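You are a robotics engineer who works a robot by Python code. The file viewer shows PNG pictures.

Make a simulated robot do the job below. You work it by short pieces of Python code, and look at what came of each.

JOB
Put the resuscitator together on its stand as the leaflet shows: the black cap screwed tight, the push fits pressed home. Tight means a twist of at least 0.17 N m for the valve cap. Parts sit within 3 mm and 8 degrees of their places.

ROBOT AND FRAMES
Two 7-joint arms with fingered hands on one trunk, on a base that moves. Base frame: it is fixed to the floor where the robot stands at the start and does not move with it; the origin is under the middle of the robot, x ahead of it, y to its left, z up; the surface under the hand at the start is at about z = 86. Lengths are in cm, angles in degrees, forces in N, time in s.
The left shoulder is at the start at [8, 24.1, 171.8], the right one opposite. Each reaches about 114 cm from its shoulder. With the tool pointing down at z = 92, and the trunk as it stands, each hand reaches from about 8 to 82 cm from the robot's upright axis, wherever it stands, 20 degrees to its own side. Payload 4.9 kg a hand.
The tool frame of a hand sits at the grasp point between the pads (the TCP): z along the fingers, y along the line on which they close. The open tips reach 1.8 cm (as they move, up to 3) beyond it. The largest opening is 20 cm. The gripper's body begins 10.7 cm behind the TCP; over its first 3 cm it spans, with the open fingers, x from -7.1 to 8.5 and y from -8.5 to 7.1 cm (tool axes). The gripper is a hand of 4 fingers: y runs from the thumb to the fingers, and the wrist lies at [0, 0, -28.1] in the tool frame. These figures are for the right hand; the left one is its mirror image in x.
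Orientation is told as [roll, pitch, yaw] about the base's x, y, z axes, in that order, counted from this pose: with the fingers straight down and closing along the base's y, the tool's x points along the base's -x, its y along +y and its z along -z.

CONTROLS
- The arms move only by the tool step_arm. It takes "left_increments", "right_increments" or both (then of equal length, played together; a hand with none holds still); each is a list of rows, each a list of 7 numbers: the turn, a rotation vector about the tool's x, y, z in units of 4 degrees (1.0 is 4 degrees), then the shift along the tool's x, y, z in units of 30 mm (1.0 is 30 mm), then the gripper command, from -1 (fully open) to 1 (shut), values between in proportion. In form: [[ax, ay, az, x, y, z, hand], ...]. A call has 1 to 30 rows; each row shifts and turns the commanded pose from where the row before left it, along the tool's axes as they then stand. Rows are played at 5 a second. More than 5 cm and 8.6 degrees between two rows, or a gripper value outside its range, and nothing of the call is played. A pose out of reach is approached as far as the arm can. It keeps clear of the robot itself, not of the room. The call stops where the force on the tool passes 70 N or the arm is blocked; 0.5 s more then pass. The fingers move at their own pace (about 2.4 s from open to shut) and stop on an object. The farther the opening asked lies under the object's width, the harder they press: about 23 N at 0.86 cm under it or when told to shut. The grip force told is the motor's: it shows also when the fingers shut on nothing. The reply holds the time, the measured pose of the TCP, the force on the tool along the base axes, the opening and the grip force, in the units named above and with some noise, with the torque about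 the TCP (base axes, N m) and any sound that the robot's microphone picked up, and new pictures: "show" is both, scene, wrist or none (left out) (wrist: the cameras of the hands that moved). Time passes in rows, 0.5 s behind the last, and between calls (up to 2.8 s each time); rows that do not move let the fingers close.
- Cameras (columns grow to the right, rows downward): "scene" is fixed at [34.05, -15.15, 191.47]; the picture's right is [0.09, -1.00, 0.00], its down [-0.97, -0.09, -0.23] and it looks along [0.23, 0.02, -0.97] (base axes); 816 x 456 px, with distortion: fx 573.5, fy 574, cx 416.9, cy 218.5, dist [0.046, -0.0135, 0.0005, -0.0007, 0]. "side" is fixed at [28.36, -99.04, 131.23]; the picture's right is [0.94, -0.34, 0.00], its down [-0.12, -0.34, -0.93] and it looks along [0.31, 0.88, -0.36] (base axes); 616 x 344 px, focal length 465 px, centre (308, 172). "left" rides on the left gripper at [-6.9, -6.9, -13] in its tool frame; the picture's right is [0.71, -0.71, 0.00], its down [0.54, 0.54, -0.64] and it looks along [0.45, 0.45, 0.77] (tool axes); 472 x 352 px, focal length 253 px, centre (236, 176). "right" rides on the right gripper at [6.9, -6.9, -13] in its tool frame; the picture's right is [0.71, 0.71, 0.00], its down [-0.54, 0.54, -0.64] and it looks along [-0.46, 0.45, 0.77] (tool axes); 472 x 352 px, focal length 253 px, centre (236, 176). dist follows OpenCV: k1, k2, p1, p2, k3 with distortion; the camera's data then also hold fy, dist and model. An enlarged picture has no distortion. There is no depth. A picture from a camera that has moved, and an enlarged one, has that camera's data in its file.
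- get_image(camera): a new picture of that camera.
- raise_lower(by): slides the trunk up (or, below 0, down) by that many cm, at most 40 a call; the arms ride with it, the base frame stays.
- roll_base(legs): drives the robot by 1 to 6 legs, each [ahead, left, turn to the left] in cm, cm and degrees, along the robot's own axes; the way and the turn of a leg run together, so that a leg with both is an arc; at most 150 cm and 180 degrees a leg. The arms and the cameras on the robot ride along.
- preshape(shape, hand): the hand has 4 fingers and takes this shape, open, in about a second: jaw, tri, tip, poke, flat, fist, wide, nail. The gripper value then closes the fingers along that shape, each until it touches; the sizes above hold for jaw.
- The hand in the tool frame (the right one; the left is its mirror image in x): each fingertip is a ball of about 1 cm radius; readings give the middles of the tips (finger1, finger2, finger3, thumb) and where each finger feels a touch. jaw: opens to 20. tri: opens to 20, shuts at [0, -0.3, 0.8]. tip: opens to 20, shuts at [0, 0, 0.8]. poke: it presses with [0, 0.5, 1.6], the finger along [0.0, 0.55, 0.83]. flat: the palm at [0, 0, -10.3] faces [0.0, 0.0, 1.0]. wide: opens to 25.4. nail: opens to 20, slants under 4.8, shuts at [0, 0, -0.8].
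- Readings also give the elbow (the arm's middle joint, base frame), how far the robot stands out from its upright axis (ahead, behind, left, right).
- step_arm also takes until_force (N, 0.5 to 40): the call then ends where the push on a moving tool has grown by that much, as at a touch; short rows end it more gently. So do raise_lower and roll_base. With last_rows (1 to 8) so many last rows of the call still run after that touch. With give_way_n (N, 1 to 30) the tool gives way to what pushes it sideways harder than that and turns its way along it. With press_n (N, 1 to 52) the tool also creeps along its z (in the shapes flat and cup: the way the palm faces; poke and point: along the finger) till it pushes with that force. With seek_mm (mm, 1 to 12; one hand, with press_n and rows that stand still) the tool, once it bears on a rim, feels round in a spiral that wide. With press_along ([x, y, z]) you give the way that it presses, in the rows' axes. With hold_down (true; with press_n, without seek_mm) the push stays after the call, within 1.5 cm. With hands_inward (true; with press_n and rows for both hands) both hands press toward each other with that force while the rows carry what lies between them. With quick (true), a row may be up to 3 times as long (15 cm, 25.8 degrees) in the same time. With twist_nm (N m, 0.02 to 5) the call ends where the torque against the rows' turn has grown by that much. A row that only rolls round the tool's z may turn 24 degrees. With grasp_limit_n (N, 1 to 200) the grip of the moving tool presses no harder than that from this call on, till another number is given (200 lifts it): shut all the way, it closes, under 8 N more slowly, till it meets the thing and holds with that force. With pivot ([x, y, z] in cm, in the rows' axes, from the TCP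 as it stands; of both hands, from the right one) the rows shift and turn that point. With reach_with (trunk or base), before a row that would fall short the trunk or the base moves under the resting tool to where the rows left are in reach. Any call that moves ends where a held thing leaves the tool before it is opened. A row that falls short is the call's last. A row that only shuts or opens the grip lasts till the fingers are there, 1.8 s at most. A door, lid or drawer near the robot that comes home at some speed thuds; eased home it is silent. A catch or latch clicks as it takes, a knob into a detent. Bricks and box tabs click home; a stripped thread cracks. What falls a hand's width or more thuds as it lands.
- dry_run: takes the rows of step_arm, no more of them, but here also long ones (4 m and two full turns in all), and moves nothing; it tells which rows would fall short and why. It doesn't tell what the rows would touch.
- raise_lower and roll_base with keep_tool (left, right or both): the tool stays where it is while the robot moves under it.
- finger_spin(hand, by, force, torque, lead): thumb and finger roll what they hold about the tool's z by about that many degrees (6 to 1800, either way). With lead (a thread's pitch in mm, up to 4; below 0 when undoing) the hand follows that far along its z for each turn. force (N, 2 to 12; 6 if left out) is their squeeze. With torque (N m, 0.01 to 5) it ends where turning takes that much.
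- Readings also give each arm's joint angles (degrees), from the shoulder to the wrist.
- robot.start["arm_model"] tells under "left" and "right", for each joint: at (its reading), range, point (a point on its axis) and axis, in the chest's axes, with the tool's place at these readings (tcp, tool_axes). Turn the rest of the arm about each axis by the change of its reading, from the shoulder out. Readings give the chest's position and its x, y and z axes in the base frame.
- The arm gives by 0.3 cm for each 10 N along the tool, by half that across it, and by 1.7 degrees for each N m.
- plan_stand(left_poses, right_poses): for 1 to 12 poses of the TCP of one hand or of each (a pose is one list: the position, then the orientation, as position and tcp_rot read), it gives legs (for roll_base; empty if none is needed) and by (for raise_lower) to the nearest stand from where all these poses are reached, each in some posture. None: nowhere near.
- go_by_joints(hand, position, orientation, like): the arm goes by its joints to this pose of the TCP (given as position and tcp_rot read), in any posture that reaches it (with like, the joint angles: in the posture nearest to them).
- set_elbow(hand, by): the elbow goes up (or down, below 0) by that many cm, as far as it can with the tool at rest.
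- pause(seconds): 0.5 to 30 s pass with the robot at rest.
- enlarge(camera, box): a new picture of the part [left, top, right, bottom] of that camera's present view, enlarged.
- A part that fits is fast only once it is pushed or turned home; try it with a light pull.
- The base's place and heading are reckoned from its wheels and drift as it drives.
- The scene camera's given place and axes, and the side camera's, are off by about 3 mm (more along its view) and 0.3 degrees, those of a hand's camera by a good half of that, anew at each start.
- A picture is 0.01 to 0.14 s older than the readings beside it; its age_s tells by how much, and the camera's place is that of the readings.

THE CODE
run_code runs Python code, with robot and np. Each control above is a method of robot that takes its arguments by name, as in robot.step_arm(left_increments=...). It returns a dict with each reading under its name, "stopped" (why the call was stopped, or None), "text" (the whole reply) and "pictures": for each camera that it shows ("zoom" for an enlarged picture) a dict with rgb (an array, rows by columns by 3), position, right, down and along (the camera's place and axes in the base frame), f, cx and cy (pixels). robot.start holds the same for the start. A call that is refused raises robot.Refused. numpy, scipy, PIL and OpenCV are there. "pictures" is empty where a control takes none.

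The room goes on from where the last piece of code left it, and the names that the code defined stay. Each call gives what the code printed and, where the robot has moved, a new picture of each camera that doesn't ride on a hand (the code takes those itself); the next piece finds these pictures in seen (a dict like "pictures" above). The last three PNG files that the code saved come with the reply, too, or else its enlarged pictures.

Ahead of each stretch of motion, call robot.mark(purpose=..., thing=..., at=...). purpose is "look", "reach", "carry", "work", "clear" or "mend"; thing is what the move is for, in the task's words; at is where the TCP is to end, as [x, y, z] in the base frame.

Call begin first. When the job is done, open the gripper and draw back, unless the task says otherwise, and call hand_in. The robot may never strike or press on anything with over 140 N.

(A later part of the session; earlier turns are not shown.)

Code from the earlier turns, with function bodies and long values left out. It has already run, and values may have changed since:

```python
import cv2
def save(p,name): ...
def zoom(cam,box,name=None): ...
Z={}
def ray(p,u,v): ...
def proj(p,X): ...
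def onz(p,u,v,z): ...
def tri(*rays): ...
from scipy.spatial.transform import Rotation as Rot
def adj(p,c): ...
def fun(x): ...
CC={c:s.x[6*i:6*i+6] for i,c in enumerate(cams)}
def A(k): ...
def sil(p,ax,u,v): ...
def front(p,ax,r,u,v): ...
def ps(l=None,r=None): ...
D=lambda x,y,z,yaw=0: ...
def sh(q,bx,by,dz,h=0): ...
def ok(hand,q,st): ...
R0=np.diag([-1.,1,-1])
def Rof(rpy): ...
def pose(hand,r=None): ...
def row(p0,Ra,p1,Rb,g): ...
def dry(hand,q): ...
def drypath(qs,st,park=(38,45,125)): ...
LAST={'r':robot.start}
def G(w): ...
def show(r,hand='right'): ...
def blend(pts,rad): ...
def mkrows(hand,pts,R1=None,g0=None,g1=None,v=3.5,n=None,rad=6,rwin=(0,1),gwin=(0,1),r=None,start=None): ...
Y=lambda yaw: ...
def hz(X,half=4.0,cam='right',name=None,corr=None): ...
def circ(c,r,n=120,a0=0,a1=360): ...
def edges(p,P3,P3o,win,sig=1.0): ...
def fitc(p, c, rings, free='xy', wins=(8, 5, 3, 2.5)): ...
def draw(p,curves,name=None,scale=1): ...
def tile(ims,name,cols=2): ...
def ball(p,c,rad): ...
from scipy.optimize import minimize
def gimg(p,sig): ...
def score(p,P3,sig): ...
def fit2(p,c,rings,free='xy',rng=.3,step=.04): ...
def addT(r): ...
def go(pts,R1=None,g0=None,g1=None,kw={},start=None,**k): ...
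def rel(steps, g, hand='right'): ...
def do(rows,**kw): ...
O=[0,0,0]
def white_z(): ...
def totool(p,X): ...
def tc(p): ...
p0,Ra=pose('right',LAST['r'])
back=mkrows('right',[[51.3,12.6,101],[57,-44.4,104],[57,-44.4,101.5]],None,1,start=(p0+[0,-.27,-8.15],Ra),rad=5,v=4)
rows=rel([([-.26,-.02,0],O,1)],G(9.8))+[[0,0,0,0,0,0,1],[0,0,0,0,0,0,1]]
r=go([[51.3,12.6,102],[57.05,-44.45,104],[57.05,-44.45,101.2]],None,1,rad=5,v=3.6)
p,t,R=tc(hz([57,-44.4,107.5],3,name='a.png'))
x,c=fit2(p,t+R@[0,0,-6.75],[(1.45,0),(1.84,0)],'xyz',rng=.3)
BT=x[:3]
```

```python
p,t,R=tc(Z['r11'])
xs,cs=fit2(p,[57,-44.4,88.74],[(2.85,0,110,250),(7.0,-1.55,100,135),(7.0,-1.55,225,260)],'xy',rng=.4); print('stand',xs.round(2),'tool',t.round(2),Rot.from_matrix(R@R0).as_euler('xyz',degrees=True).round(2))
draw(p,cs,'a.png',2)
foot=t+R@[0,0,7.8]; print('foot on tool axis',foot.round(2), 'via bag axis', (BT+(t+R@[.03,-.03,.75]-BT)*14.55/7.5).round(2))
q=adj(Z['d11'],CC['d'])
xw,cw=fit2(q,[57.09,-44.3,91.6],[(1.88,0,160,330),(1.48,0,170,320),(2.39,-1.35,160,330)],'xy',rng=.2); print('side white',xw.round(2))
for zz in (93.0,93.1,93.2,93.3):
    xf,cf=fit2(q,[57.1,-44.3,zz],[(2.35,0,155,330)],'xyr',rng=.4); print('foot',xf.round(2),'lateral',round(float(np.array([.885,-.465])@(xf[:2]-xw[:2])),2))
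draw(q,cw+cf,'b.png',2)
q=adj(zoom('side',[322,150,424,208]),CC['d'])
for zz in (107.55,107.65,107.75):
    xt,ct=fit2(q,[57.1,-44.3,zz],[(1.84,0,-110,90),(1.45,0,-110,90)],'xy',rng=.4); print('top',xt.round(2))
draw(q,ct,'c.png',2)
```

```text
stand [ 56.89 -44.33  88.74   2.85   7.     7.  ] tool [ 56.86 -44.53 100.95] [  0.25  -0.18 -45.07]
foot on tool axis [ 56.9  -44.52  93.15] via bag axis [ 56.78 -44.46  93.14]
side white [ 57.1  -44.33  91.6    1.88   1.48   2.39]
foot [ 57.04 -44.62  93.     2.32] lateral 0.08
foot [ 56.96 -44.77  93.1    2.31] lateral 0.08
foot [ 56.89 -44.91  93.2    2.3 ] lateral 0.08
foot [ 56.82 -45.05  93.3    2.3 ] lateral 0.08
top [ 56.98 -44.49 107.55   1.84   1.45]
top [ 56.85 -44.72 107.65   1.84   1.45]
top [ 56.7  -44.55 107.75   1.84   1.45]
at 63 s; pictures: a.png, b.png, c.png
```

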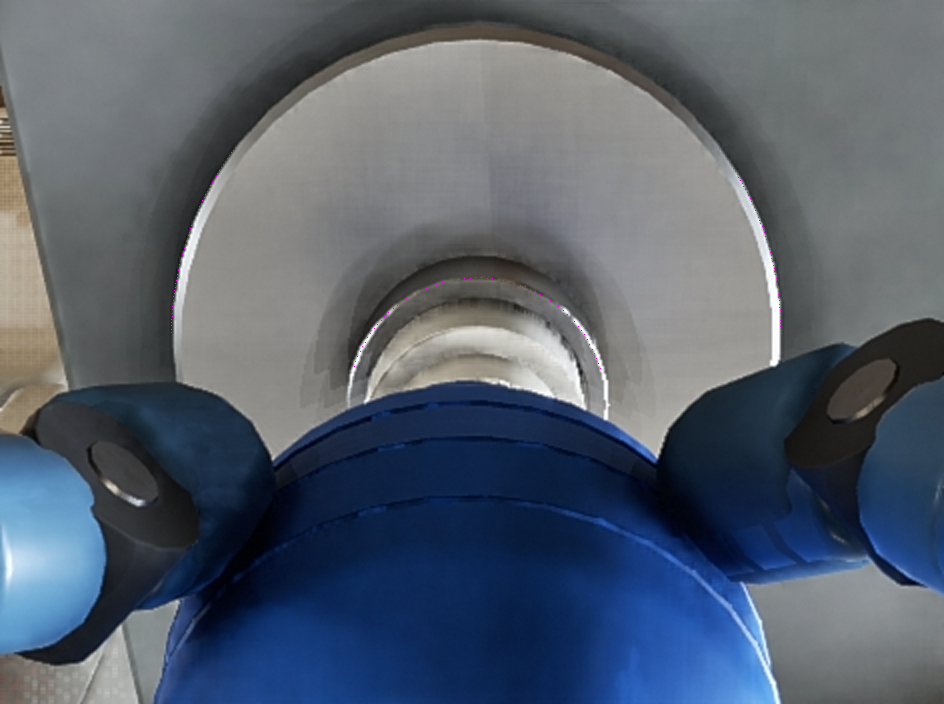

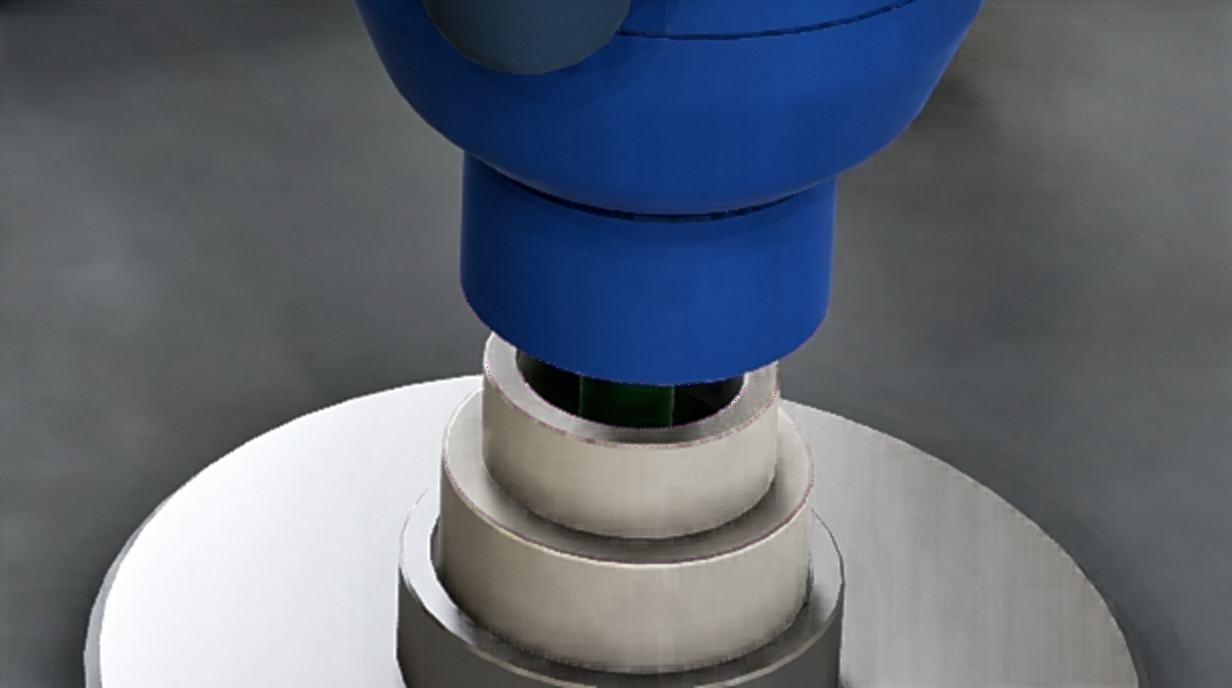

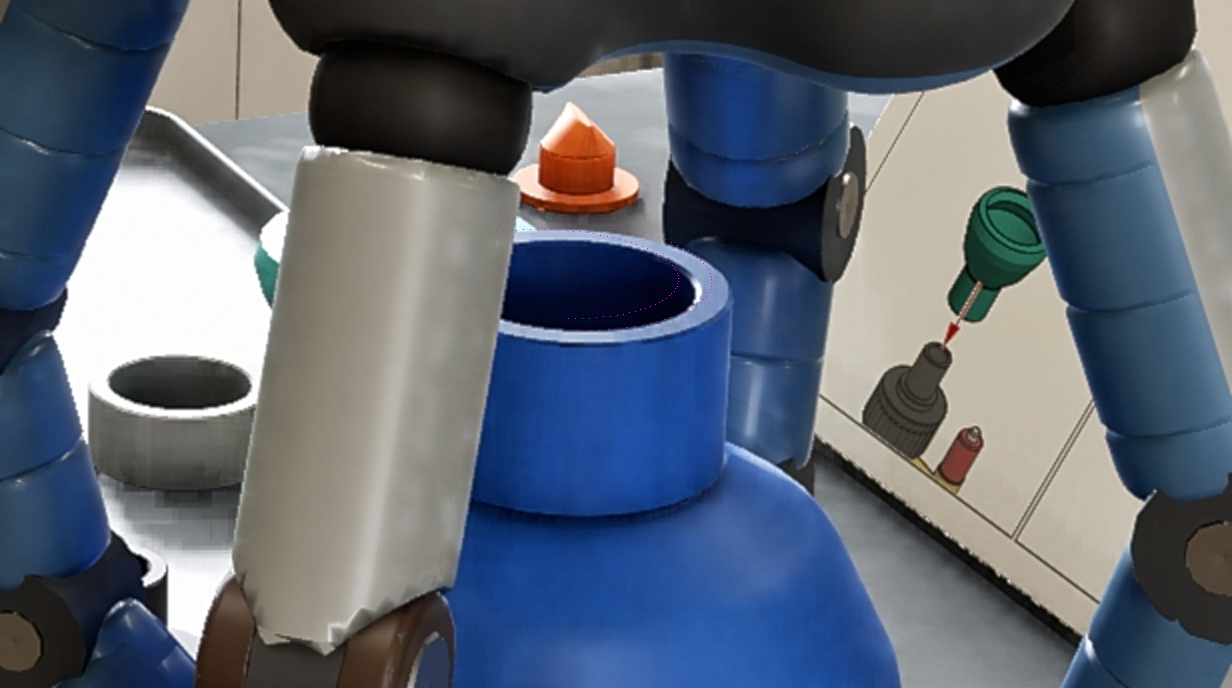

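```python
def foot_z():
    q=adj(zoom('side',[312,240,414,298],'b.png'),CC['d']); return q
r=do(rel([([0,.19,-.7],O,2),([0,0,-2.3],O,9)],1),until_force=5)
print(r['right_fingertips'],r.get('right_touch'))
Z['d12']=foot_z()
```

```text
t 66.0 stopped stopped in row 11 (right hand): the force on the tool changed by as much as was asked; the commanded pose now lies on the row's line, as far along as the tool got pos [56.87, -44.28, 98.41] rot [0.5, -0.2, -45.3] F [-1.1, -0.7, -1.3] T [0.02, -0.01, 0.01] w 7.9 gf 23.5
   | right joints allow a turn about the tool's z of: [250.0, -150.0]
   | heard: snap
   | stopped in row 11 (right hand): the force on the tool changed by as much as was asked; the commanded pose now lies on the row's line, as far along as the tool got
[[4.78, -0.16, 0.72], [0.07, 4.7, 0.75], [-4.75, 0.0, 0.64], [0.04, -4.82, 0.75]] [[4.22, -0.09, 0.67], [0.08, 4.03, 0.71], [-4.11, -0.04, 0.69], [-0.07, -4.25, 0.7]]
at 66 s; pictures: scene, side, b.png
```

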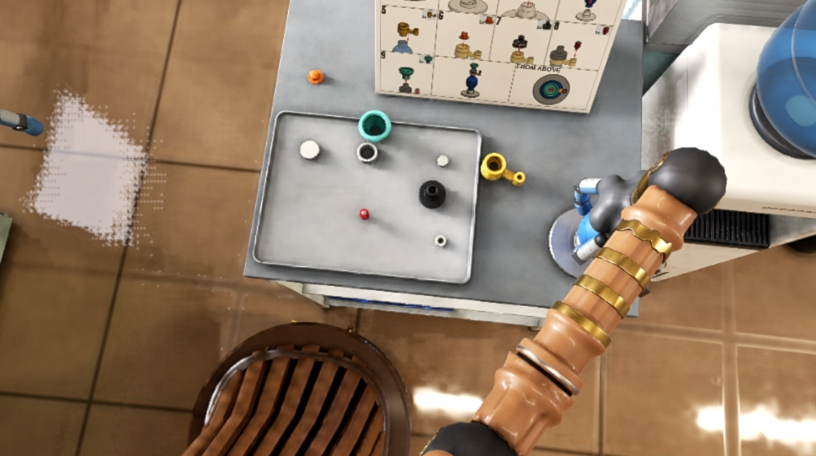

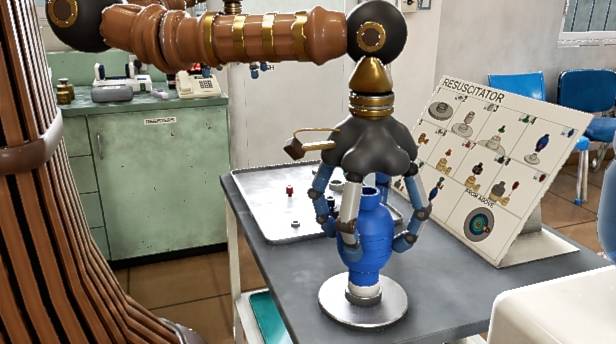

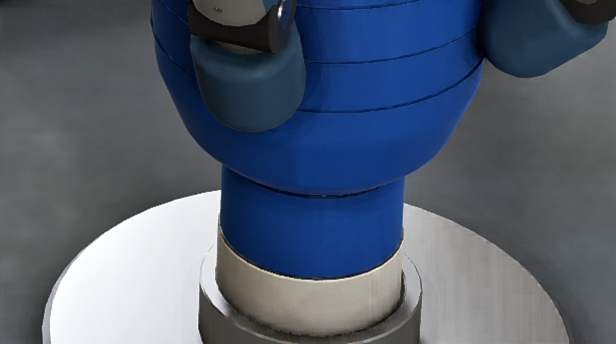

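```python
robot.mark(purpose='work',thing='blue bag',at=[56.9,-44.3,98.4])
r=do(rel([([0,0,-.7],O,2),(O,O,2)],1))
a=foot_z()
r=do(rel([([0,0,1.05],O,3),(O,O,2)],1))
b=foot_z()
tile([a,b],'b.png')
```

```text
t 66.9 stopped None pos [56.77, -44.34, 98.22] rot [0.3, -0.4, -45.0] F [1.3, 0.3, 12.9] T [-0.02, 0.03, -0.04] w 7.88 gf 23.1
   | right joints allow a turn about the tool's z of: [250.0, -150.0]
   mean F [1.95, 0.05, 12.66]
t 68.0 stopped None pos [56.78, -44.38, 98.88] rot [0.3, -0.3, -45.2] F [-0.1, -0.4, -2.0] T [-0.02, -0.04, 0.04] w 7.87 gf 23.4
   | right joints allow a turn about the tool's z of: [250.0, -150.0]
   mean F [-0.11, -0.01, -1.67]
at 68 s; pictures: scene, side, b.png
```

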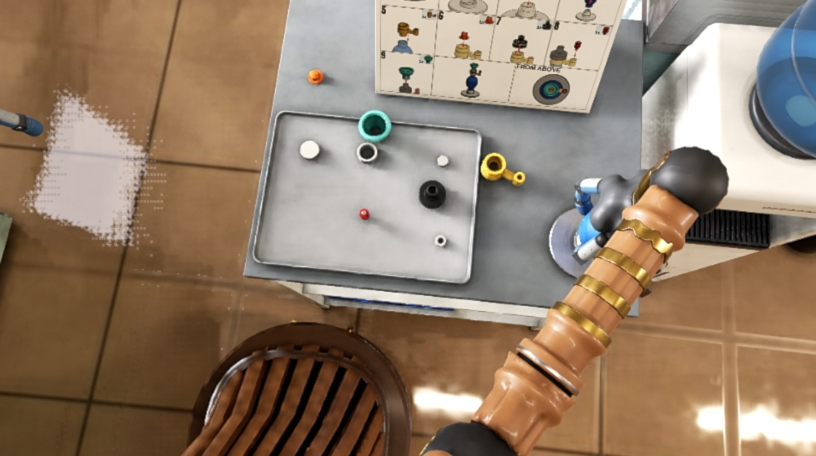

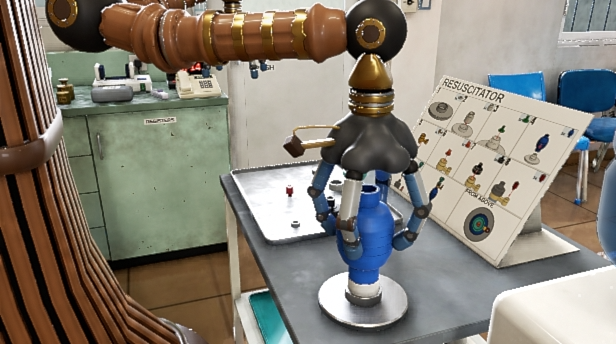

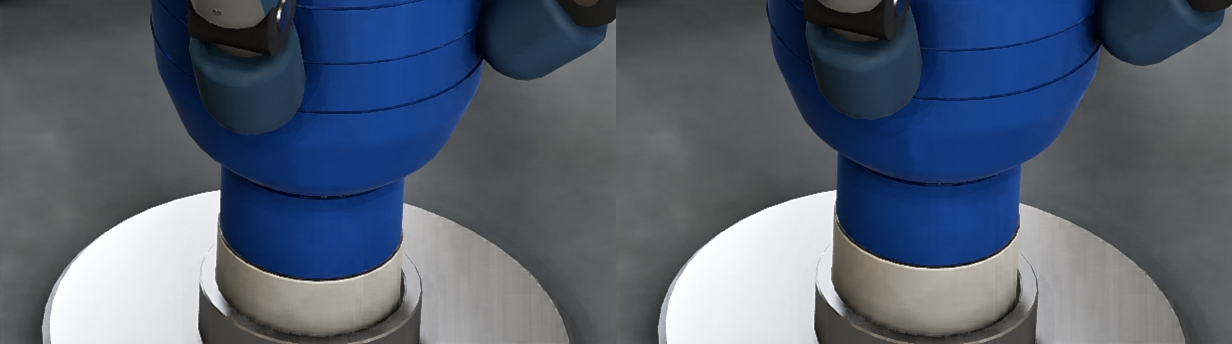

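```python
robot.mark(purpose='clear',thing='blue bag',at=[56.8,-44.35,109])
r=do(rel([([0,0,-.62],O,2)],1)+[[0,0,0,0,0,0,G(11.5)]])
robot.mark(purpose='reach',thing='yellow valve housing',at=[69.45,-26.0,91])
r=go([[56.8,-44.35,110],[67,-29.5,108.5],[69.45,-26,100],[69.45,-26,95]],Y(-67),G(11.5),G(6.2),rwin=(.3,.85),gwin=(.4,.8),rad=4,v=3.4)
print(r['right_joint angles'],r['right_elbow'])
p,t,R=tc(hz([68.8,-27.5,90],4.5,name='a.png'))
x,c=fit2(p,[69.45,-26,90.88],[(2.05,0),(1.56,0)],'xy',rng=.4); print('yellow',x.round(2),t.round(2))
draw(p,c,'a.png',2); save(r['pictures']['right'],'b.png')
zoom('side',[300,170,450,310],'c.png')
```

```text
t 69.7 stopped None pos [56.9, -44.31, 98.23] rot [0.3, -0.2, -45.2] F [0.2, 0.8, 0.3] T [-0.01, 0.0, 0.0] w 11.42 gf 0.1
   | right joints allow a turn about the tool's z of: [250.0, -150.0]
t 73.8 stopped None pos [69.48, -25.84, 94.9] rot [0.1, 0.3, -67.0] F [-0.8, 0.3, 0.3] T [0.04, 0.0, 0.03] w 6.23 gf 0.0
   | right joints allow a turn about the tool's z of: [210.0, -190.0]
[58.3, 15.5, -53.5, 77.6, 12.7, -86.9, -29.8] [28.51, -20.32, 129.27]
yellow [ 69.06 -26.24  90.88   2.05   1.56] [ 69.46 -25.74  94.93]
at 75 s; pictures: scene, side, a.png, b.png, c.png
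```

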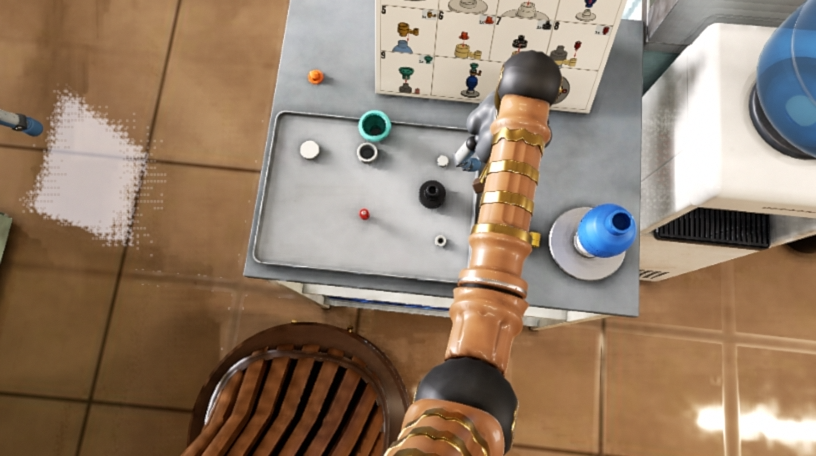

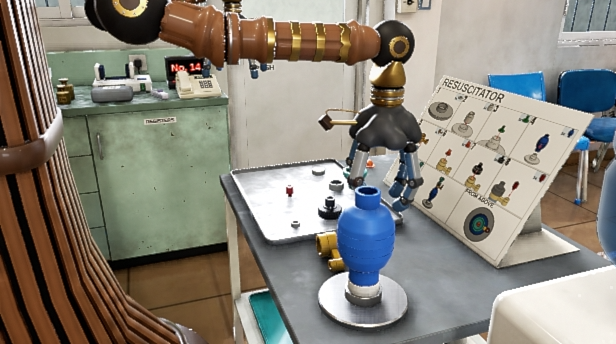

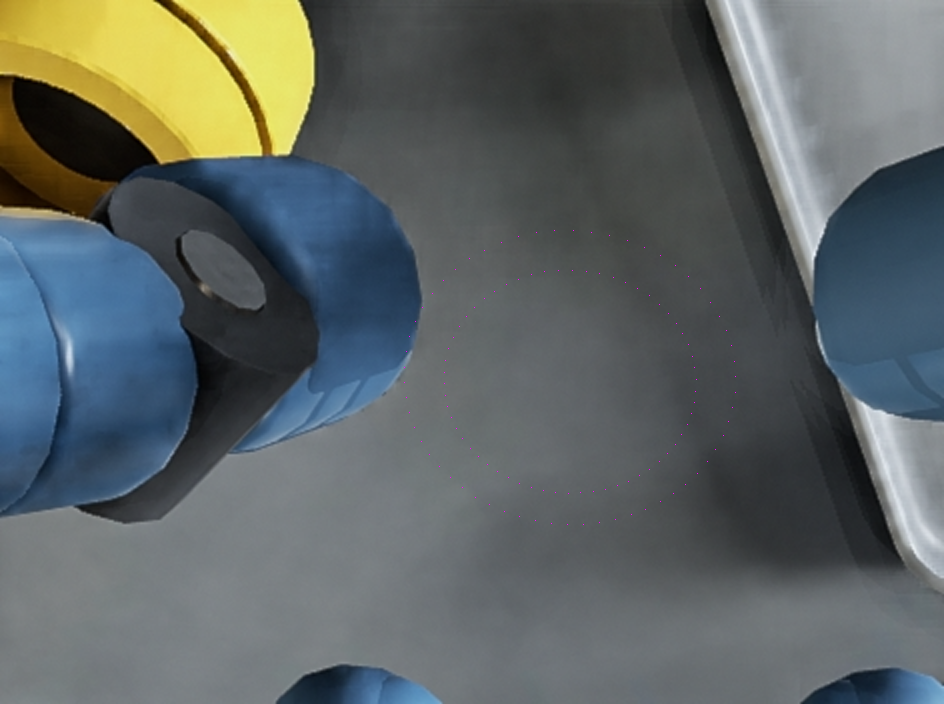

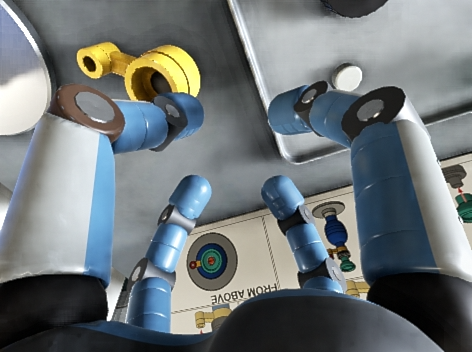

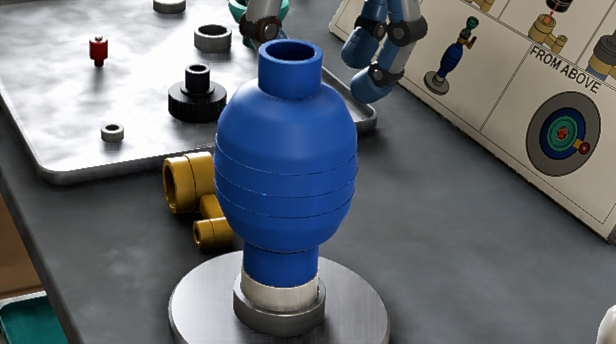

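```python
print(LAST['r']['text'])
q=robot.get_image(camera='right')['pictures']['right']; save(cv2.resize(q['rgb'],None,fx=2,fy=2,interpolation=cv2.INTER_CUBIC),'a.png')
Z['r13']=zoom('right',[40,0,220,135],'b.png')
Z['d13']=zoom('side',[285,222,387,280],'c.png')
```

```text
time: 73.8
left_position: [58.79, 57.81, 107.24]
left_tcp_rot: [0.0, 0.2, 19.8]
left_force: [0.7, 0.2, -0.4]
left_wrist_torque: [-0.05, -0.03, 0.01]
left_gripper_width: 20.0
left_grasp_force: 0.1
left_shape: jaw
left_fingertips: [[-10.98, 0.01, 0.79], [-0.01, 10.96, 0.83], [10.98, -0.04, 0.82], [0.0, -11.03, 0.86]]
left_joint angles: [3.0, -0.2, 23.2, 107.6, 0.2, -107.6, 84.0]
left_elbow: [22.08, 40.23, 127.09]
right_position: [69.48, -25.84, 94.9]
right_tcp_rot: [0.1, 0.3, -67.0]
right_force: [-0.8, 0.3, 0.3]
right_wrist_torque: [0.04, 0.0, 0.03]
right_gripper_width: 6.23
right_grasp_force: 0.0
right_shape: jaw
right_fingertips: [[4.02, 0.02, 0.76], [0.04, 4.16, 0.84], [-3.96, -0.06, 0.71], [0.04, -4.11, 0.82]]
right_joint angles: [58.3, 15.5, -53.5, 77.6, 12.7, -86.9, -29.8]
right_elbow: [28.51, -20.32, 129.27]
right joints allow a turn about the tool's z of: [210.0, -190.0]
trunk travel left (down, up): [-73.6, 10.4]
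robot x, y, heading: [10.34, 14.68, -0.5]
stands out: [68.2, 30.0, 55.4, 48.7]
chest position: [10.82, 14.43, 171.87]
chest axes: [[1.0, -0.0061, -0.003], [0.0061, 1.0, 0.0002], [0.003, -0.0002, 1.0]]
at 75 s; pictures: a.png, b.png, c.png
```

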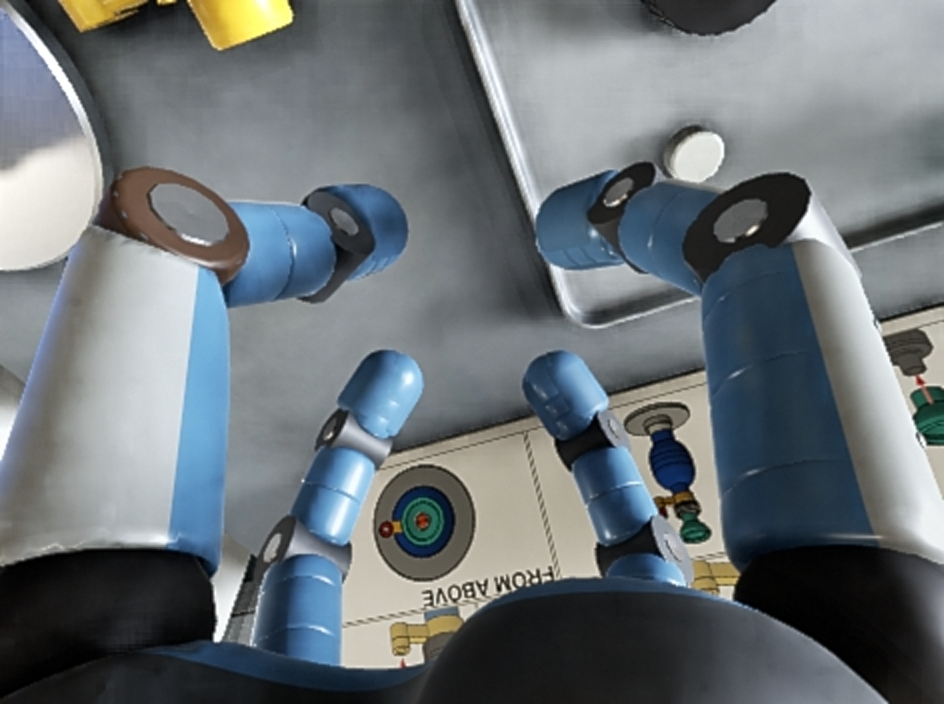

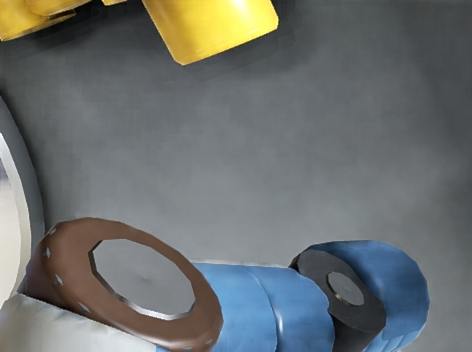

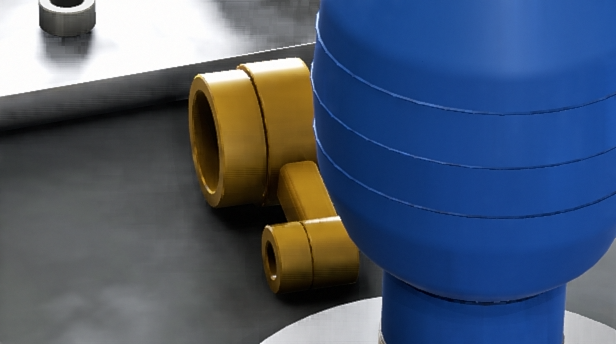

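```python
# yellow model: origin at the centre of the top opening, a = axis toward the opening, b = toward the side socket
def ring3(c,a,r,n=120,b=None):
    a=np.array(a,float); u=np.cross(a,[0.01,0.02,1.]) if b is None else np.array(b,float); u=u-a*(u@a); u/=np.linalg.norm(u); v=np.cross(a,u); t=np.linspace(0,2*np.pi,n,endpoint=False)
    return np.array(c)+r*(np.outer(np.cos(t),u)+np.outer(np.sin(t),v))
def yel(c,Rm):
    a,b=Rm[:,2],Rm[:,0]; c=np.array(c); s=c+5.16*b
    return [ring3(c,a,2.03,b=b),ring3(c,a,1.56,b=b),ring3(c-1.4*a,a,2.19,b=b),ring3(c-3.1*a,a,2.19,b=b),ring3(c-4.8*a,a,1.35,b=b),ring3(s-.65*a,a,1.0,b=b),ring3(s-.65*a,a,.54,b=b),ring3(s-3.0*a,a,1.0,b=b)]
def Rly(az,slope,pit=0):
    a=np.array([np.cos(np.radians(az))*np.cos(np.radians(pit)),np.sin(np.radians(az))*np.cos(np.radians(pit)),np.sin(np.radians(pit))]); h=np.cross([0,0,1],a); h/=np.linalg.norm(h)
    b=h*np.cos(np.radians(slope))-np.cross(a,h)*np.sin(np.radians(slope)); return np.c_[b,np.cross(a,b),a]
q=adj(Z['d13'],CC['d'])
print('opening',onz(q,205,140,88.2).round(2),'socket',onz(q,273,259,87.0).round(2))
p,t,R=tc(Z['r13']); print('spigot end',onz(p,232,48,88.3).round(2))
c0=onz(q,205,140,88.2)
def f(x):
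    cv=yel(x[:3],Rly(*x[3:])); return -sum(score(q,cv[i],sg) for i in (0,1,5,6))-.5*score(q,cv[2],sg)+((x[2]-88.2)/.05)**2+((x[4]-13.3)/1)**2+(x[5]/1.5)**2
best=None
for az in (175,180,185,190):
    x=np.r_[c0,az,13.3,0]
    for sg in (3.0,1.5,1.0):
        o=minimize(f,x,method='Nelder-Mead',options=dict(initial_simplex=np.vstack([x,x+np.diag([.1,.1,.05,2,1,1])]),xatol=1e-2,fatol=1e-1,maxfev=600)); x=o.x
    print(x.round(2),round(o.fun))
    if best is None or o.fun<best[0]: best=(o.fun,x)
YL=best[1]; cv=yel(YL[:3],Rly(*YL[3:]))
draw(q,cv,'a.png',2); draw(p,cv,'b.png',2)
zoom('scene',[440,180,576,290],'c.png')
```

```text
opening [ 55.29 -29.49  88.2 ] socket [ 55.48 -34.63  87.  ]
spigot end [ 60.17 -29.75  88.3 ]
[ 5.524e+01 -2.963e+01  8.822e+01  1.745e+02  1.348e+01 -5.000e-02] -2514
[ 55.34 -29.4   88.13 174.27  14.46  -0.81] -2540
[ 55.3  -29.51  88.2  174.22  14.37  -0.8 ] -2538
[ 55.48 -29.56  88.2  189.12  11.31  -2.6 ] -1328
at 75 s; pictures: a.png, b.png, c.png
```

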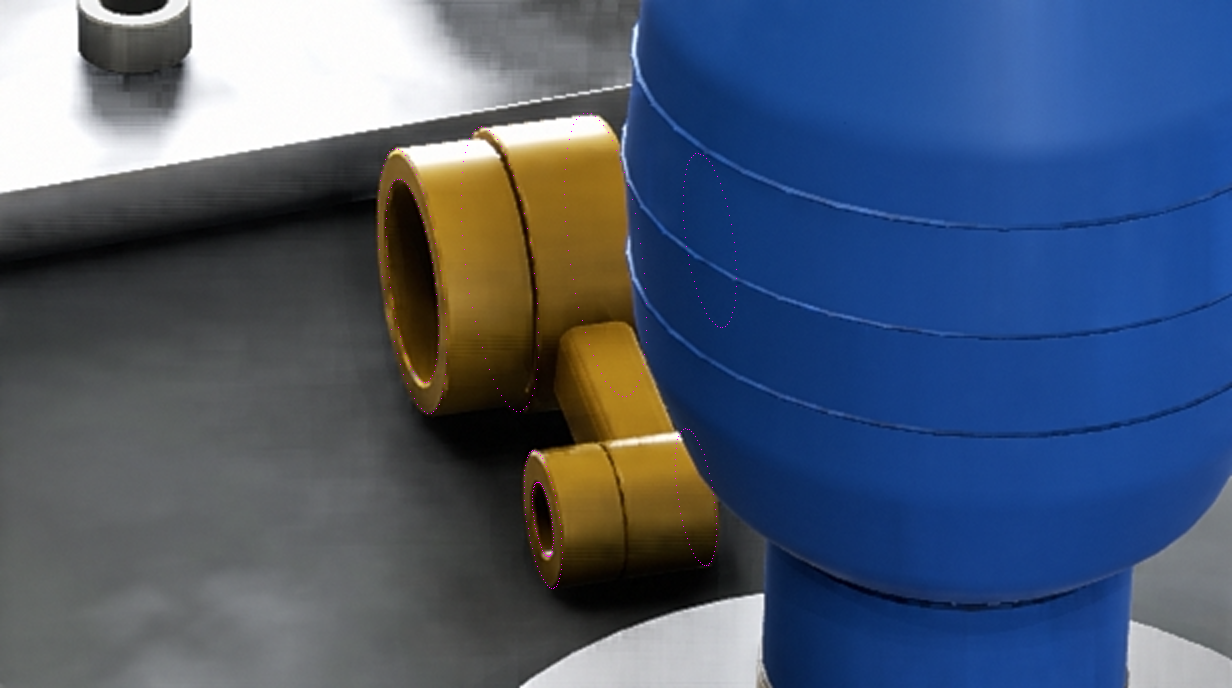

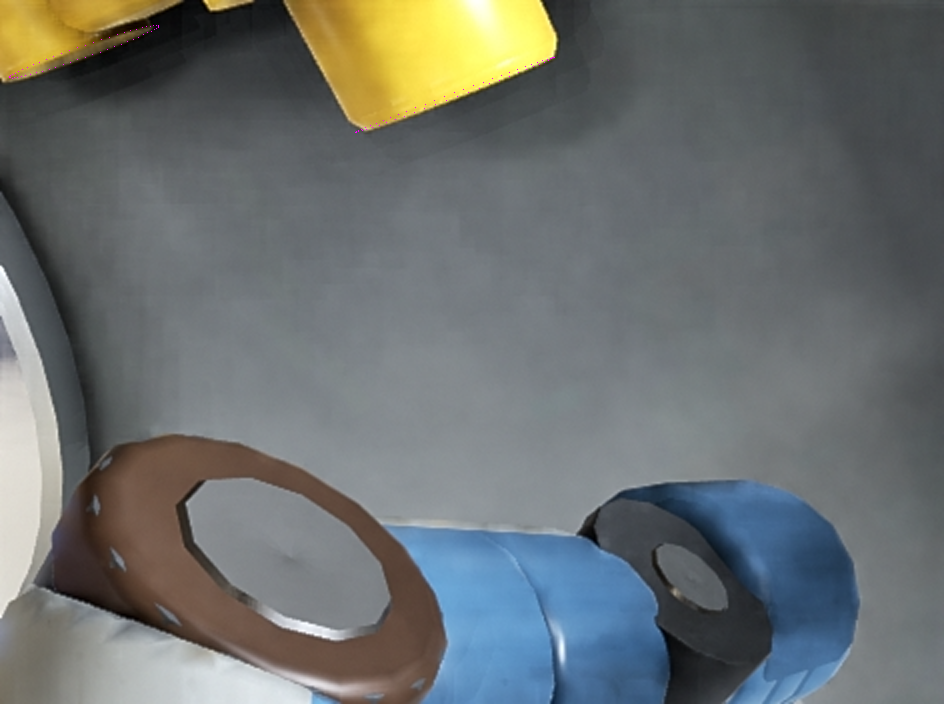

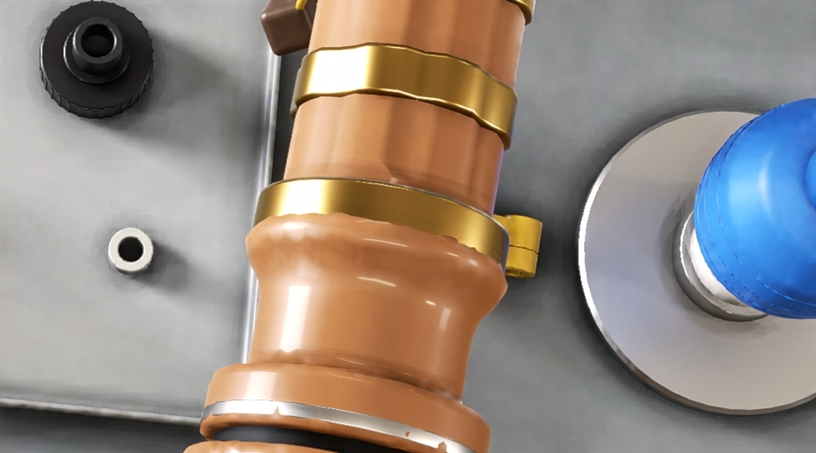

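```python
st=(np.array([56.9,-44.31,98.23]),Rof([.3,-.2,-45.2]))
rows=mkrows('right',[[56.8,-44.35,110],[67,-29.5,108.5],[69.45,-26,100],[69.45,-26,95]],Y(-67),G(11.5),G(6.2),rwin=(.3,.85),gwin=(.4,.8),rad=4,v=3.4,start=st)
def play(rows,st):
    p,R=st; out=[]
    for w in rows:
        p=p+R@np.array(w[3:6])*3; R=R@Rot.from_rotvec(np.array(w[:3])*4,degrees=True).as_matrix(); out.append((p,R))
    return out
print([tuple(p.round(1)) and round(float(p[2]),1) for p,R in play(rows,st)])
ps_=adj(robot.start['pictures']['scene'],CC['s'])
print('tray rim',onz(A('s_wy'),358,30,87.3).round(2),onz(A('s_wy'),322,440,87.3).round(2))
robot.mark(purpose='mend',thing='yellow valve housing',at=[55.9,-29.5,89.1])
r=show(robot.preshape(shape='tip',hand='right'))
print(r['right_fingertips'])
```

```text
[98.6, 99.7, 101.5, 103.9, 107.0, 109.4, 109.6, 109.4, 109.1, 108.8, 108.1, 106.1, 103.5, 100.6, 98.2, 96.5, 95.4, 95.0]
tray rim [ 71.86 -23.44  87.3 ] [ 55.84 -23.28  87.3 ]
t 75.7 stopped None pos [69.48, -25.85, 94.93] rot [0.1, 0.2, -67.0] F [1.0, -0.3, 0.0] T [0.01, 0.01, 0.0] w 19.13 gf 0.1
[[14.2, -0.04, -0.98], [0.04, 10.83, 0.88], [-14.14, 0.0, -1.02], [0.01, -10.82, 0.86]]
at 76 s; pictures: scene, side
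```

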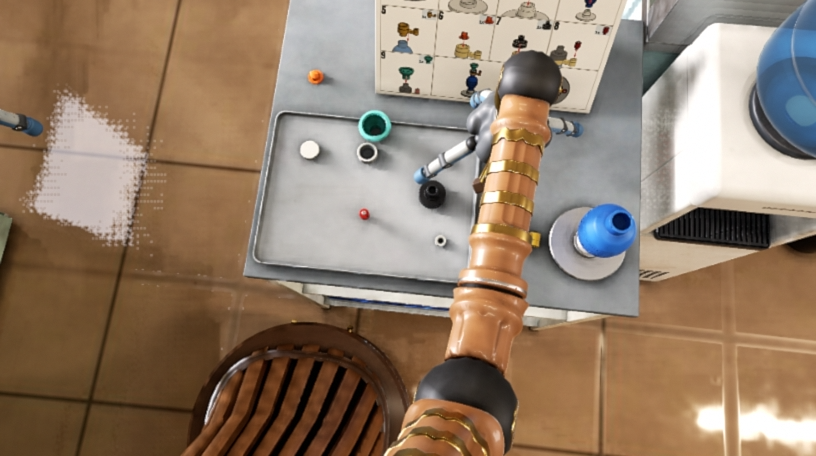

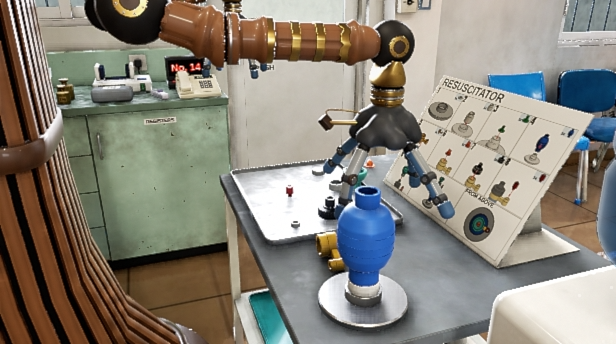

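```python
def seg(a,b,n=5): return [np.array(a,float)+(np.array(b,float)-np.array(a,float))*t for t in np.linspace(0,1,n)]
def handpts(w,shape='jaw'):
    tip=w/2+1; k=np.clip((tip-2.65)/8.35,-.2,1)
    prof=[(tip,.8),(4.1+6.8*k,-.5-.8*k),(5.8+3.2*k,-4.6-.6*k),(4.3,-10.3)]
    spare=[(14.6,-.9),(13.4,-2.7),(10.2,-6),(4.6,-10.3)]
    out=[]
    for nm,d in (('f1',(1,0)),('f2',(0,1)),('f3',(-1,0)),('th',(0,-1))):
        pr=spare if (shape=='tip' and nm in('f1','f3')) else prof
        P=[np.array([d[0]*r_,d[1]*r_,z_]) for r_,z_ in pr]
        for i in range(3): out+=[(nm,q,1.1 if i==0 else 1.25) for q in seg(P[i],P[i+1])]
    out+=[('palm',np.array([4*np.cos(t),4*np.sin(t),-13.2]),3) for t in np.linspace(0,2*np.pi,8,endpoint=False)]
    out+=[('cam',np.array([7.4,-7.4,-13.8]),2.2),('wrist',np.array([0,0,-20.]),3.5),('wrist',np.array([0,0,-28.1]),5.5)]
    return out
AX=np.array([56.95,-44.35])
bagprof=np.array([(7,86),(7,87.3),(2.9,87.3),(2.9,88.7),(2.4,88.7),(2.35,92.5),(3.0,92.9),(3.85,94.2),(4.3,96),(4.33,98.5),(3.97,100.3),(2.9,102.2),(1.85,102.6),(1.85,104.9),(0,104.9)])
BP=np.concatenate([np.array(seg(bagprof[i],bagprof[i+1],12)) for i in range(len(bagprof)-1)])
def cyl(X,c,r_,z0,z1):
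    return np.hypot(max(np.linalg.norm(X[:2]-c)-r_,0),max(X[2]-z1,z0-X[2],0))
def obst(X):
    rr=np.linalg.norm(X[:2]-AX); d=np.linalg.norm(BP-[rr,X[2]],axis=1).min()
    if X[2]<104.9 and rr<np.interp(X[2],bagprof[:-1,1]+np.arange(14)*1e-4,bagprof[:-1,0]): d=-d
    o={'bag':d,'table':np.hypot(max(44.55-X[0],0),max(X[2]-86.1,0)) if not(X[0]>44.55 and X[2]<86.1) else X[2]-86.1,
       'rim':np.hypot(X[1]+23.5,max(X[2]-87.4,0))-.2 if 47<X[0]<76 else 99,'cap':cyl(X,np.array([63.4,-15]),2.6,86,90.5),'red':cyl(X,np.array([58.15,-2.8]),.9,86,89.4),'mask':cyl(X,np.array([74.7,-3.1]),3,86,91),
       'leaf':np.hypot(max((83.5+(X[2]-86)*.6-X[0])*.857,0),max(X[1]+1.7,-44.4-X[1],0))}
    return o
def clear(poses,ws,shape):
    best={}
    for i,((p,R),w) in enumerate(zip(poses,ws)):
        for nm,q,rad in handpts(w,shape):
            for k,d in obst(p+R@q).items():
                if k not in best or d-rad<best[k][0]: best[k]=(round(float(d-rad),1),nm,i)
    return best
def graspR(az,al,be):
    a=np.array([np.cos(np.radians(az)),np.sin(np.radians(az)),0]); h=np.cross([0,0,1],a); up=np.array([0,0,1.]); al,be=np.radians([al,be])
    y=-(h*np.cos(be)+up*np.sin(be)); n=h*np.sin(be)-up*np.cos(be)
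    return np.c_[a*np.cos(al)+n*np.sin(al),y,n*np.cos(al)-a*np.sin(al)],a
Rg,a=graspR(174.3,21,10); Pg=np.array([55.3,-29.5,88.28])-.62*a; Tg=Pg-.8*Rg[:,2]
print(Tg.round(2),Rot.from_matrix(Rg@R0).as_euler('xyz',degrees=True).round(1))
print('grasp',clear([(Tg,Rg)],[5],'tip'))
pre=Tg+[0,0,5.5]
rows=mkrows('right',[[64,-26.5,100],pre+[0,0,4],pre],Rg,G(16),G(5.0),gwin=(0,.45),rwin=(.15,.9),rad=4,v=2.5)
PP=play(rows,pose('right',LAST['r'])); print(len(rows),clear(PP,[max(5,19.5-1.6*i) for i in range(len(PP))],'tip'))
print(robot.dry_run(right_increments=rows+[row(pre,Rg,Tg,Rg,G(5))])['text'])
# placing pose
def placeR(azt,al):
    f=np.array([np.cos(np.radians(azt)),np.sin(np.radians(azt)),0]); up=np.array([0,0,1.]); al=np.radians(al)
    z=f*np.cos(al)-up*np.sin(al); x=up*np.cos(al)+f*np.sin(al); return np.c_[x,np.cross(z,x),z]
for al in (15,18,21,24):
    Rp_=placeR(-55,al); Tp_=np.array([*AX,104.9+3.1-.62])-.8*Rp_[:,2]; print(al,clear([(Tp_,Rp_)],[4],'tip'))
```

```text
[ 55.64 -29.4   89.02] [-10.7 -20.7  -1.9]
grasp {'bag': (3.5, 'th', 0), 'table': (0.5, 'f2', 0), 'rim': (0.3, 'f2', 0), 'cap': (7.8, 'f2', 0), 'red': (18.1, 'f2', 0), 'mask': (23.4, 'f3', 0), 'leaf': (16.0, 'f3', 0)}
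18 {'bag': (4.9, 'th', 17), 'table': (3.9, 'f1', 17), 'rim': (5.0, 'f2', 17), 'cap': (4.4, 'f1', 0), 'red': (11.0, 'f1', 0), 'mask': (11.4, 'f1', 0), 'leaf': (6.8, 'f2', 0)}
every row is in reach
right fingertips at the last pose, as now bent (base frame): [[41.6, -28.9, 84.9], [57.0, -19.1, 86.2], [68.8, -29.8, 95.3], [54.8, -40.5, 90.2]]
15 {'bag': (0.5, 'f3', 0), 'table': (6.5, 'f3', 0), 'rim': (15.7, 'f3', 0), 'cap': (22.0, 'palm', 0), 'red': (29.8, 'wrist', 0), 'mask': (34.8, 'palm', 0), 'leaf': (28.3, 'f3', 0)}
18 {'bag': (1.2, 'f3', 0), 'table': (6.8, 'f3', 0), 'rim': (15.5, 'f3', 0), 'cap': (22.3, 'f3', 0), 'red': (31.0, 'wrist', 0), 'mask': (35.1, 'palm', 0), 'leaf': (28.8, 'f3', 0)}
21 {'bag': (1.6, 'f2', 0), 'table': (7.2, 'f3', 0), 'rim': (15.2, 'f3', 0), 'cap': (22.1, 'f3', 0), 'red': (31.9, 'palm', 0), 'mask': (35.5, 'palm', 0), 'leaf': (29.3, 'f3', 0)}
24 {'bag': (1.6, 'f2', 0), 'table': (7.5, 'f3', 0), 'rim': (15.1, 'f3', 0), 'cap': (22.0, 'f3', 0), 'red': (32.4, 'palm', 0), 'mask': (35.9, 'palm', 0), 'leaf': (29.8, 'f3', 0)}
at 76 s; pictures: scene, side
```

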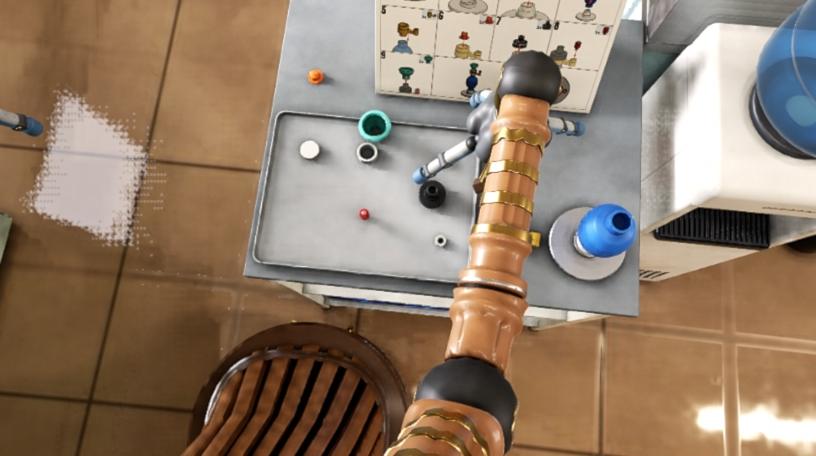

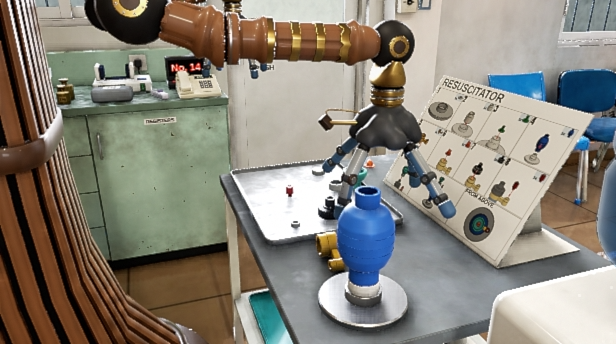

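```python
AM=robot.start['arm_model']
def fk(q,hand='right',r=None):
    r=r or LAST['r']; m=AM[hand]; C=np.array(r['chest axes']).T; c=np.array(r['chest position'])
    Rr=np.eye(3); tt=np.zeros(3); pts=[];axs=[]
    for i in range(7):
        pt=Rr@np.array(m['point'][i])+tt; ax=Rr@np.array(m['axis'][i]); ax/=np.linalg.norm(ax); pts.append(c+C@pt); axs.append(C@ax)
        Q=Rot.from_rotvec(ax*np.radians(q[i]-m['at'][i])).as_matrix(); Rr=Q@Rr; tt=Q@(tt-pt)+pt
    U,_,V=np.linalg.svd(C@Rr@np.array(m['tool_axes']).T)
    return c+C@(Rr@np.array(m['tcp'])+tt),U@V,np.array(pts),np.array(axs)
def ik(q,p1,R1,hand='right',r=None):
    q=np.array(q,float); rg=np.array(AM[hand]['range'])
    for it in range(40):
        p,R,pts,axs=fk(q,hand,r); e=np.r_[(p1-p)/30,Rot.from_matrix(R1@R.T).as_rotvec()]
        if np.linalg.norm(e)<1e-4: break
        J=np.r_[np.cross(axs,p-pts).T/30,axs.T]
        w=np.clip(np.minimum(q-rg[:,0],rg[:,1]-q)/10,.02,1)
        q=np.clip(q+np.degrees(w*(J.T@np.linalg.solve((J*w)@J.T+1e-4*np.eye(6),e*min(1,.2/np.linalg.norm(e))))),rg[:,0],rg[:,1])
    return q,float(np.linalg.norm(e))
def track(poses,q=None,hand='right',r=None):
    q=(r or LAST['r'])[hand+'_joint angles'] if q is None else q; out=[]
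    for p,R in poses: q,e=ik(q,p,R,hand,r); out.append(np.r_[q,e])
    return np.array(out)
np.set_printoptions(suppress=True,linewidth=150)
print(fk(LAST['r']['right_joint angles'])[0].round(2))
F=np.diag([-1.,-1,1])
Rg,a=graspR(174.3,21,8); Tg=Pg-.8*Rg[:,2]; pre=Tg+[0,0,5.5]
for flip in (0,1):
    Rg_=Rg@F if flip else Rg
    rows=mkrows('right',[[66,-21.5,101],pre+[0,1.5,4.5],pre] if flip else [[64,-26.5,100],pre+[0,0,4],pre],Rg_,G(16),G(5.0),gwin=(0,.45),rwin=(.1,.85),rad=4,v=2.5)
    PP=play(rows,pose('right',LAST['r'])); Q=track(PP+[(Tg,Rg_)])
    print('flip',flip,len(rows),Q[-1].round(0),clear(PP,[max(5,19.5-1.6*i) for i in range(len(PP))],'tip'))
    for azt in (-55,-75,-90):
        Rp_=placeR(azt,21); Rp_=Rp_@F if flip else Rp_; Tp_=np.array([*AX,104.9+3.1-.62+3])-.8*Rp_[:,2]
        rw=mkrows('right',[[55,-27,100],[53,-31,113],Tp_+[0,0,3],Tp_],Rp_,1,rwin=(.12,.85),rad=5,start=(Tg,Rg_),n=28)
        P2=play(rw,(Tg,Rg_)); Q2=track(P2,Q[-1,:7])
        print('  az',azt,'turn',np.degrees(Rot.from_matrix(Rg_.T@Rp_).magnitude()).round(),Q2[-1].round(0),'min',Q2.min(0).round(0),'max',Q2.max(0).round(0),clear(P2,[4]*28,'tip')['bag'])
```

```text
[ 69.1  -25.72  95.29]
flip 0 18 [  72.  -19.  -29.   93.   -1.  -56. -132.    0.] {'bag': (4.7, 'th', 16), 'table': (3.9, 'f1', 17), 'rim': (5.1, 'f2', 17), 'cap': (4.4, 'f1', 0), 'red': (11.0, 'f1', 0), 'mask': (11.4, 'f1', 0), 'leaf': (6.8, 'f2', 0)}
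  az -55 turn 140.0 [ -51.  -40.   36.  107.  -51.  -67. -172.    0.] min [ -54.  -42.  -32.   93.  -53.  -75. -172.    0.] max [  72.  -19.   36.  118.   -1.  -56. -132.    0.] (1.4, 'f3', 25)
  az -75 turn 128.0 [ -59.  -28.   44.  101.  -50.  -86. -172.    0.] min [ -62.  -31.  -37.   93.  -59.  -93. -172.    0.] max [  72.  -16.   45.  114.   -1.  -56. -132.    0.] (1.4, 'f3', 25)
  az -90 turn 119.0 [ -67.  -19.   58.   94.  -52.  -96. -172.    0.] min [ -70.  -22.  -41.   93.  -62. -103. -172.    0.] max [  72.   -9.   59.  110.   -1.  -56. -131.    0.] (1.4, 'f3', 25)
flip 1 30 [ 85. -21. -36.  93.  -2. -55.  42.   0.] {'bag': (2.9, 'f3', 12), 'table': (3.9, 'f3', 29), 'rim': (5.1, 'th', 29), 'cap': (4.3, 'f1', 0), 'red': (10.8, 'f1', 4), 'mask': (10.4, 'f1', 8), 'leaf': (6.7, 'f2', 0)}
  az -55 turn 140.0 [ 38. -24.  -6. 107. -56. -26. -31.   0.] min [ 36. -30. -38.  93. -58. -64. -34.   0.] max [ 85. -21.  -5. 118.  -2. -26.  42.   0.] (1.4, 'f1', 25)
  az -75 turn 128.0 [ 50. -18. -25. 101. -74. -50. -12.   0.] min [ 50. -25. -44.  93. -74. -76. -15.   0.] max [ 85. -18. -25. 114.  -2. -50.  42.   0.] (1.4, 'f1', 25)
  az -90 turn 119.0 [ 58. -10. -40.  94. -75. -71.  -4.   0.] min [ 57. -25. -50.  93. -76. -89.  -7.   0.] max [ 85. -10. -35. 110.  -2. -56.  42.   0.] (1.4, 'f1', 25)
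at 76 s; pictures: none, as the robot has not moved
```

```python
Rg_=Rg@F
rows=mkrows('right',[[66,-21,101],pre+[0,2,4.5],pre],Rg_,G(16),G(5.0),gwin=(0,.3),rwin=(.06,.88),rad=4,n=26)
PP=play(rows,pose('right',LAST['r'])); print(clear(PP,[max(5,19.5-1.6*i) for i in range(len(PP))],'tip'),max(np.linalg.norm(w[:3])*4 for w in rows))
t_=robot.dry_run(right_increments=rows)['text'].split('\n')[0]; print(t_)
if t_.startswith('every'):
    robot.mark(purpose='mend',thing='yellow valve housing',at=[float(v) for v in Tg.round(1)])
    r=do(rows); print(r['right_joint angles'],r['right_fingertips'])
    save(cv2.resize(r['pictures']['right']['rgb'],None,fx=2,fy=2,interpolation=cv2.INTER_CUBIC),'a.png')
    Z['r14']=hz([57,-31,88],5,name='b.png')
    Z['d14']=zoom('side',[220,170,400,290],'c.png')
```

```text
{'bag': (3.5, 'f3', 10), 'table': (3.9, 'f3', 25), 'rim': (5.1, 'th', 25), 'cap': (4.4, 'f1', 0), 'red': (10.8, 'f1', 3), 'mask': (9.9, 'f1', 6), 'leaf': (6.7, 'f2', 0)} 7.327853027944522
every row is in reach
t 82.0 stopped None pos [55.56, -29.52, 94.49] rot [8.7, 20.9, 177.0] F [-0.4, 0.6, 0.2] T [0.03, -0.02, -0.04] w 5.08 gf 0.0
   | right joints allow a turn about the tool's z of: [140.0, -240.0]
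[85.1, -24.3, -35.5, 102.6, -3.6, -62.3, 40.8] [[14.59, -0.07, -1.26], [0.02, 3.48, 0.76], [-14.52, 0.03, -1.19], [-0.05, -3.52, 0.76]]
at 82 s; pictures: scene, side, a.png, b.png, c.png
```

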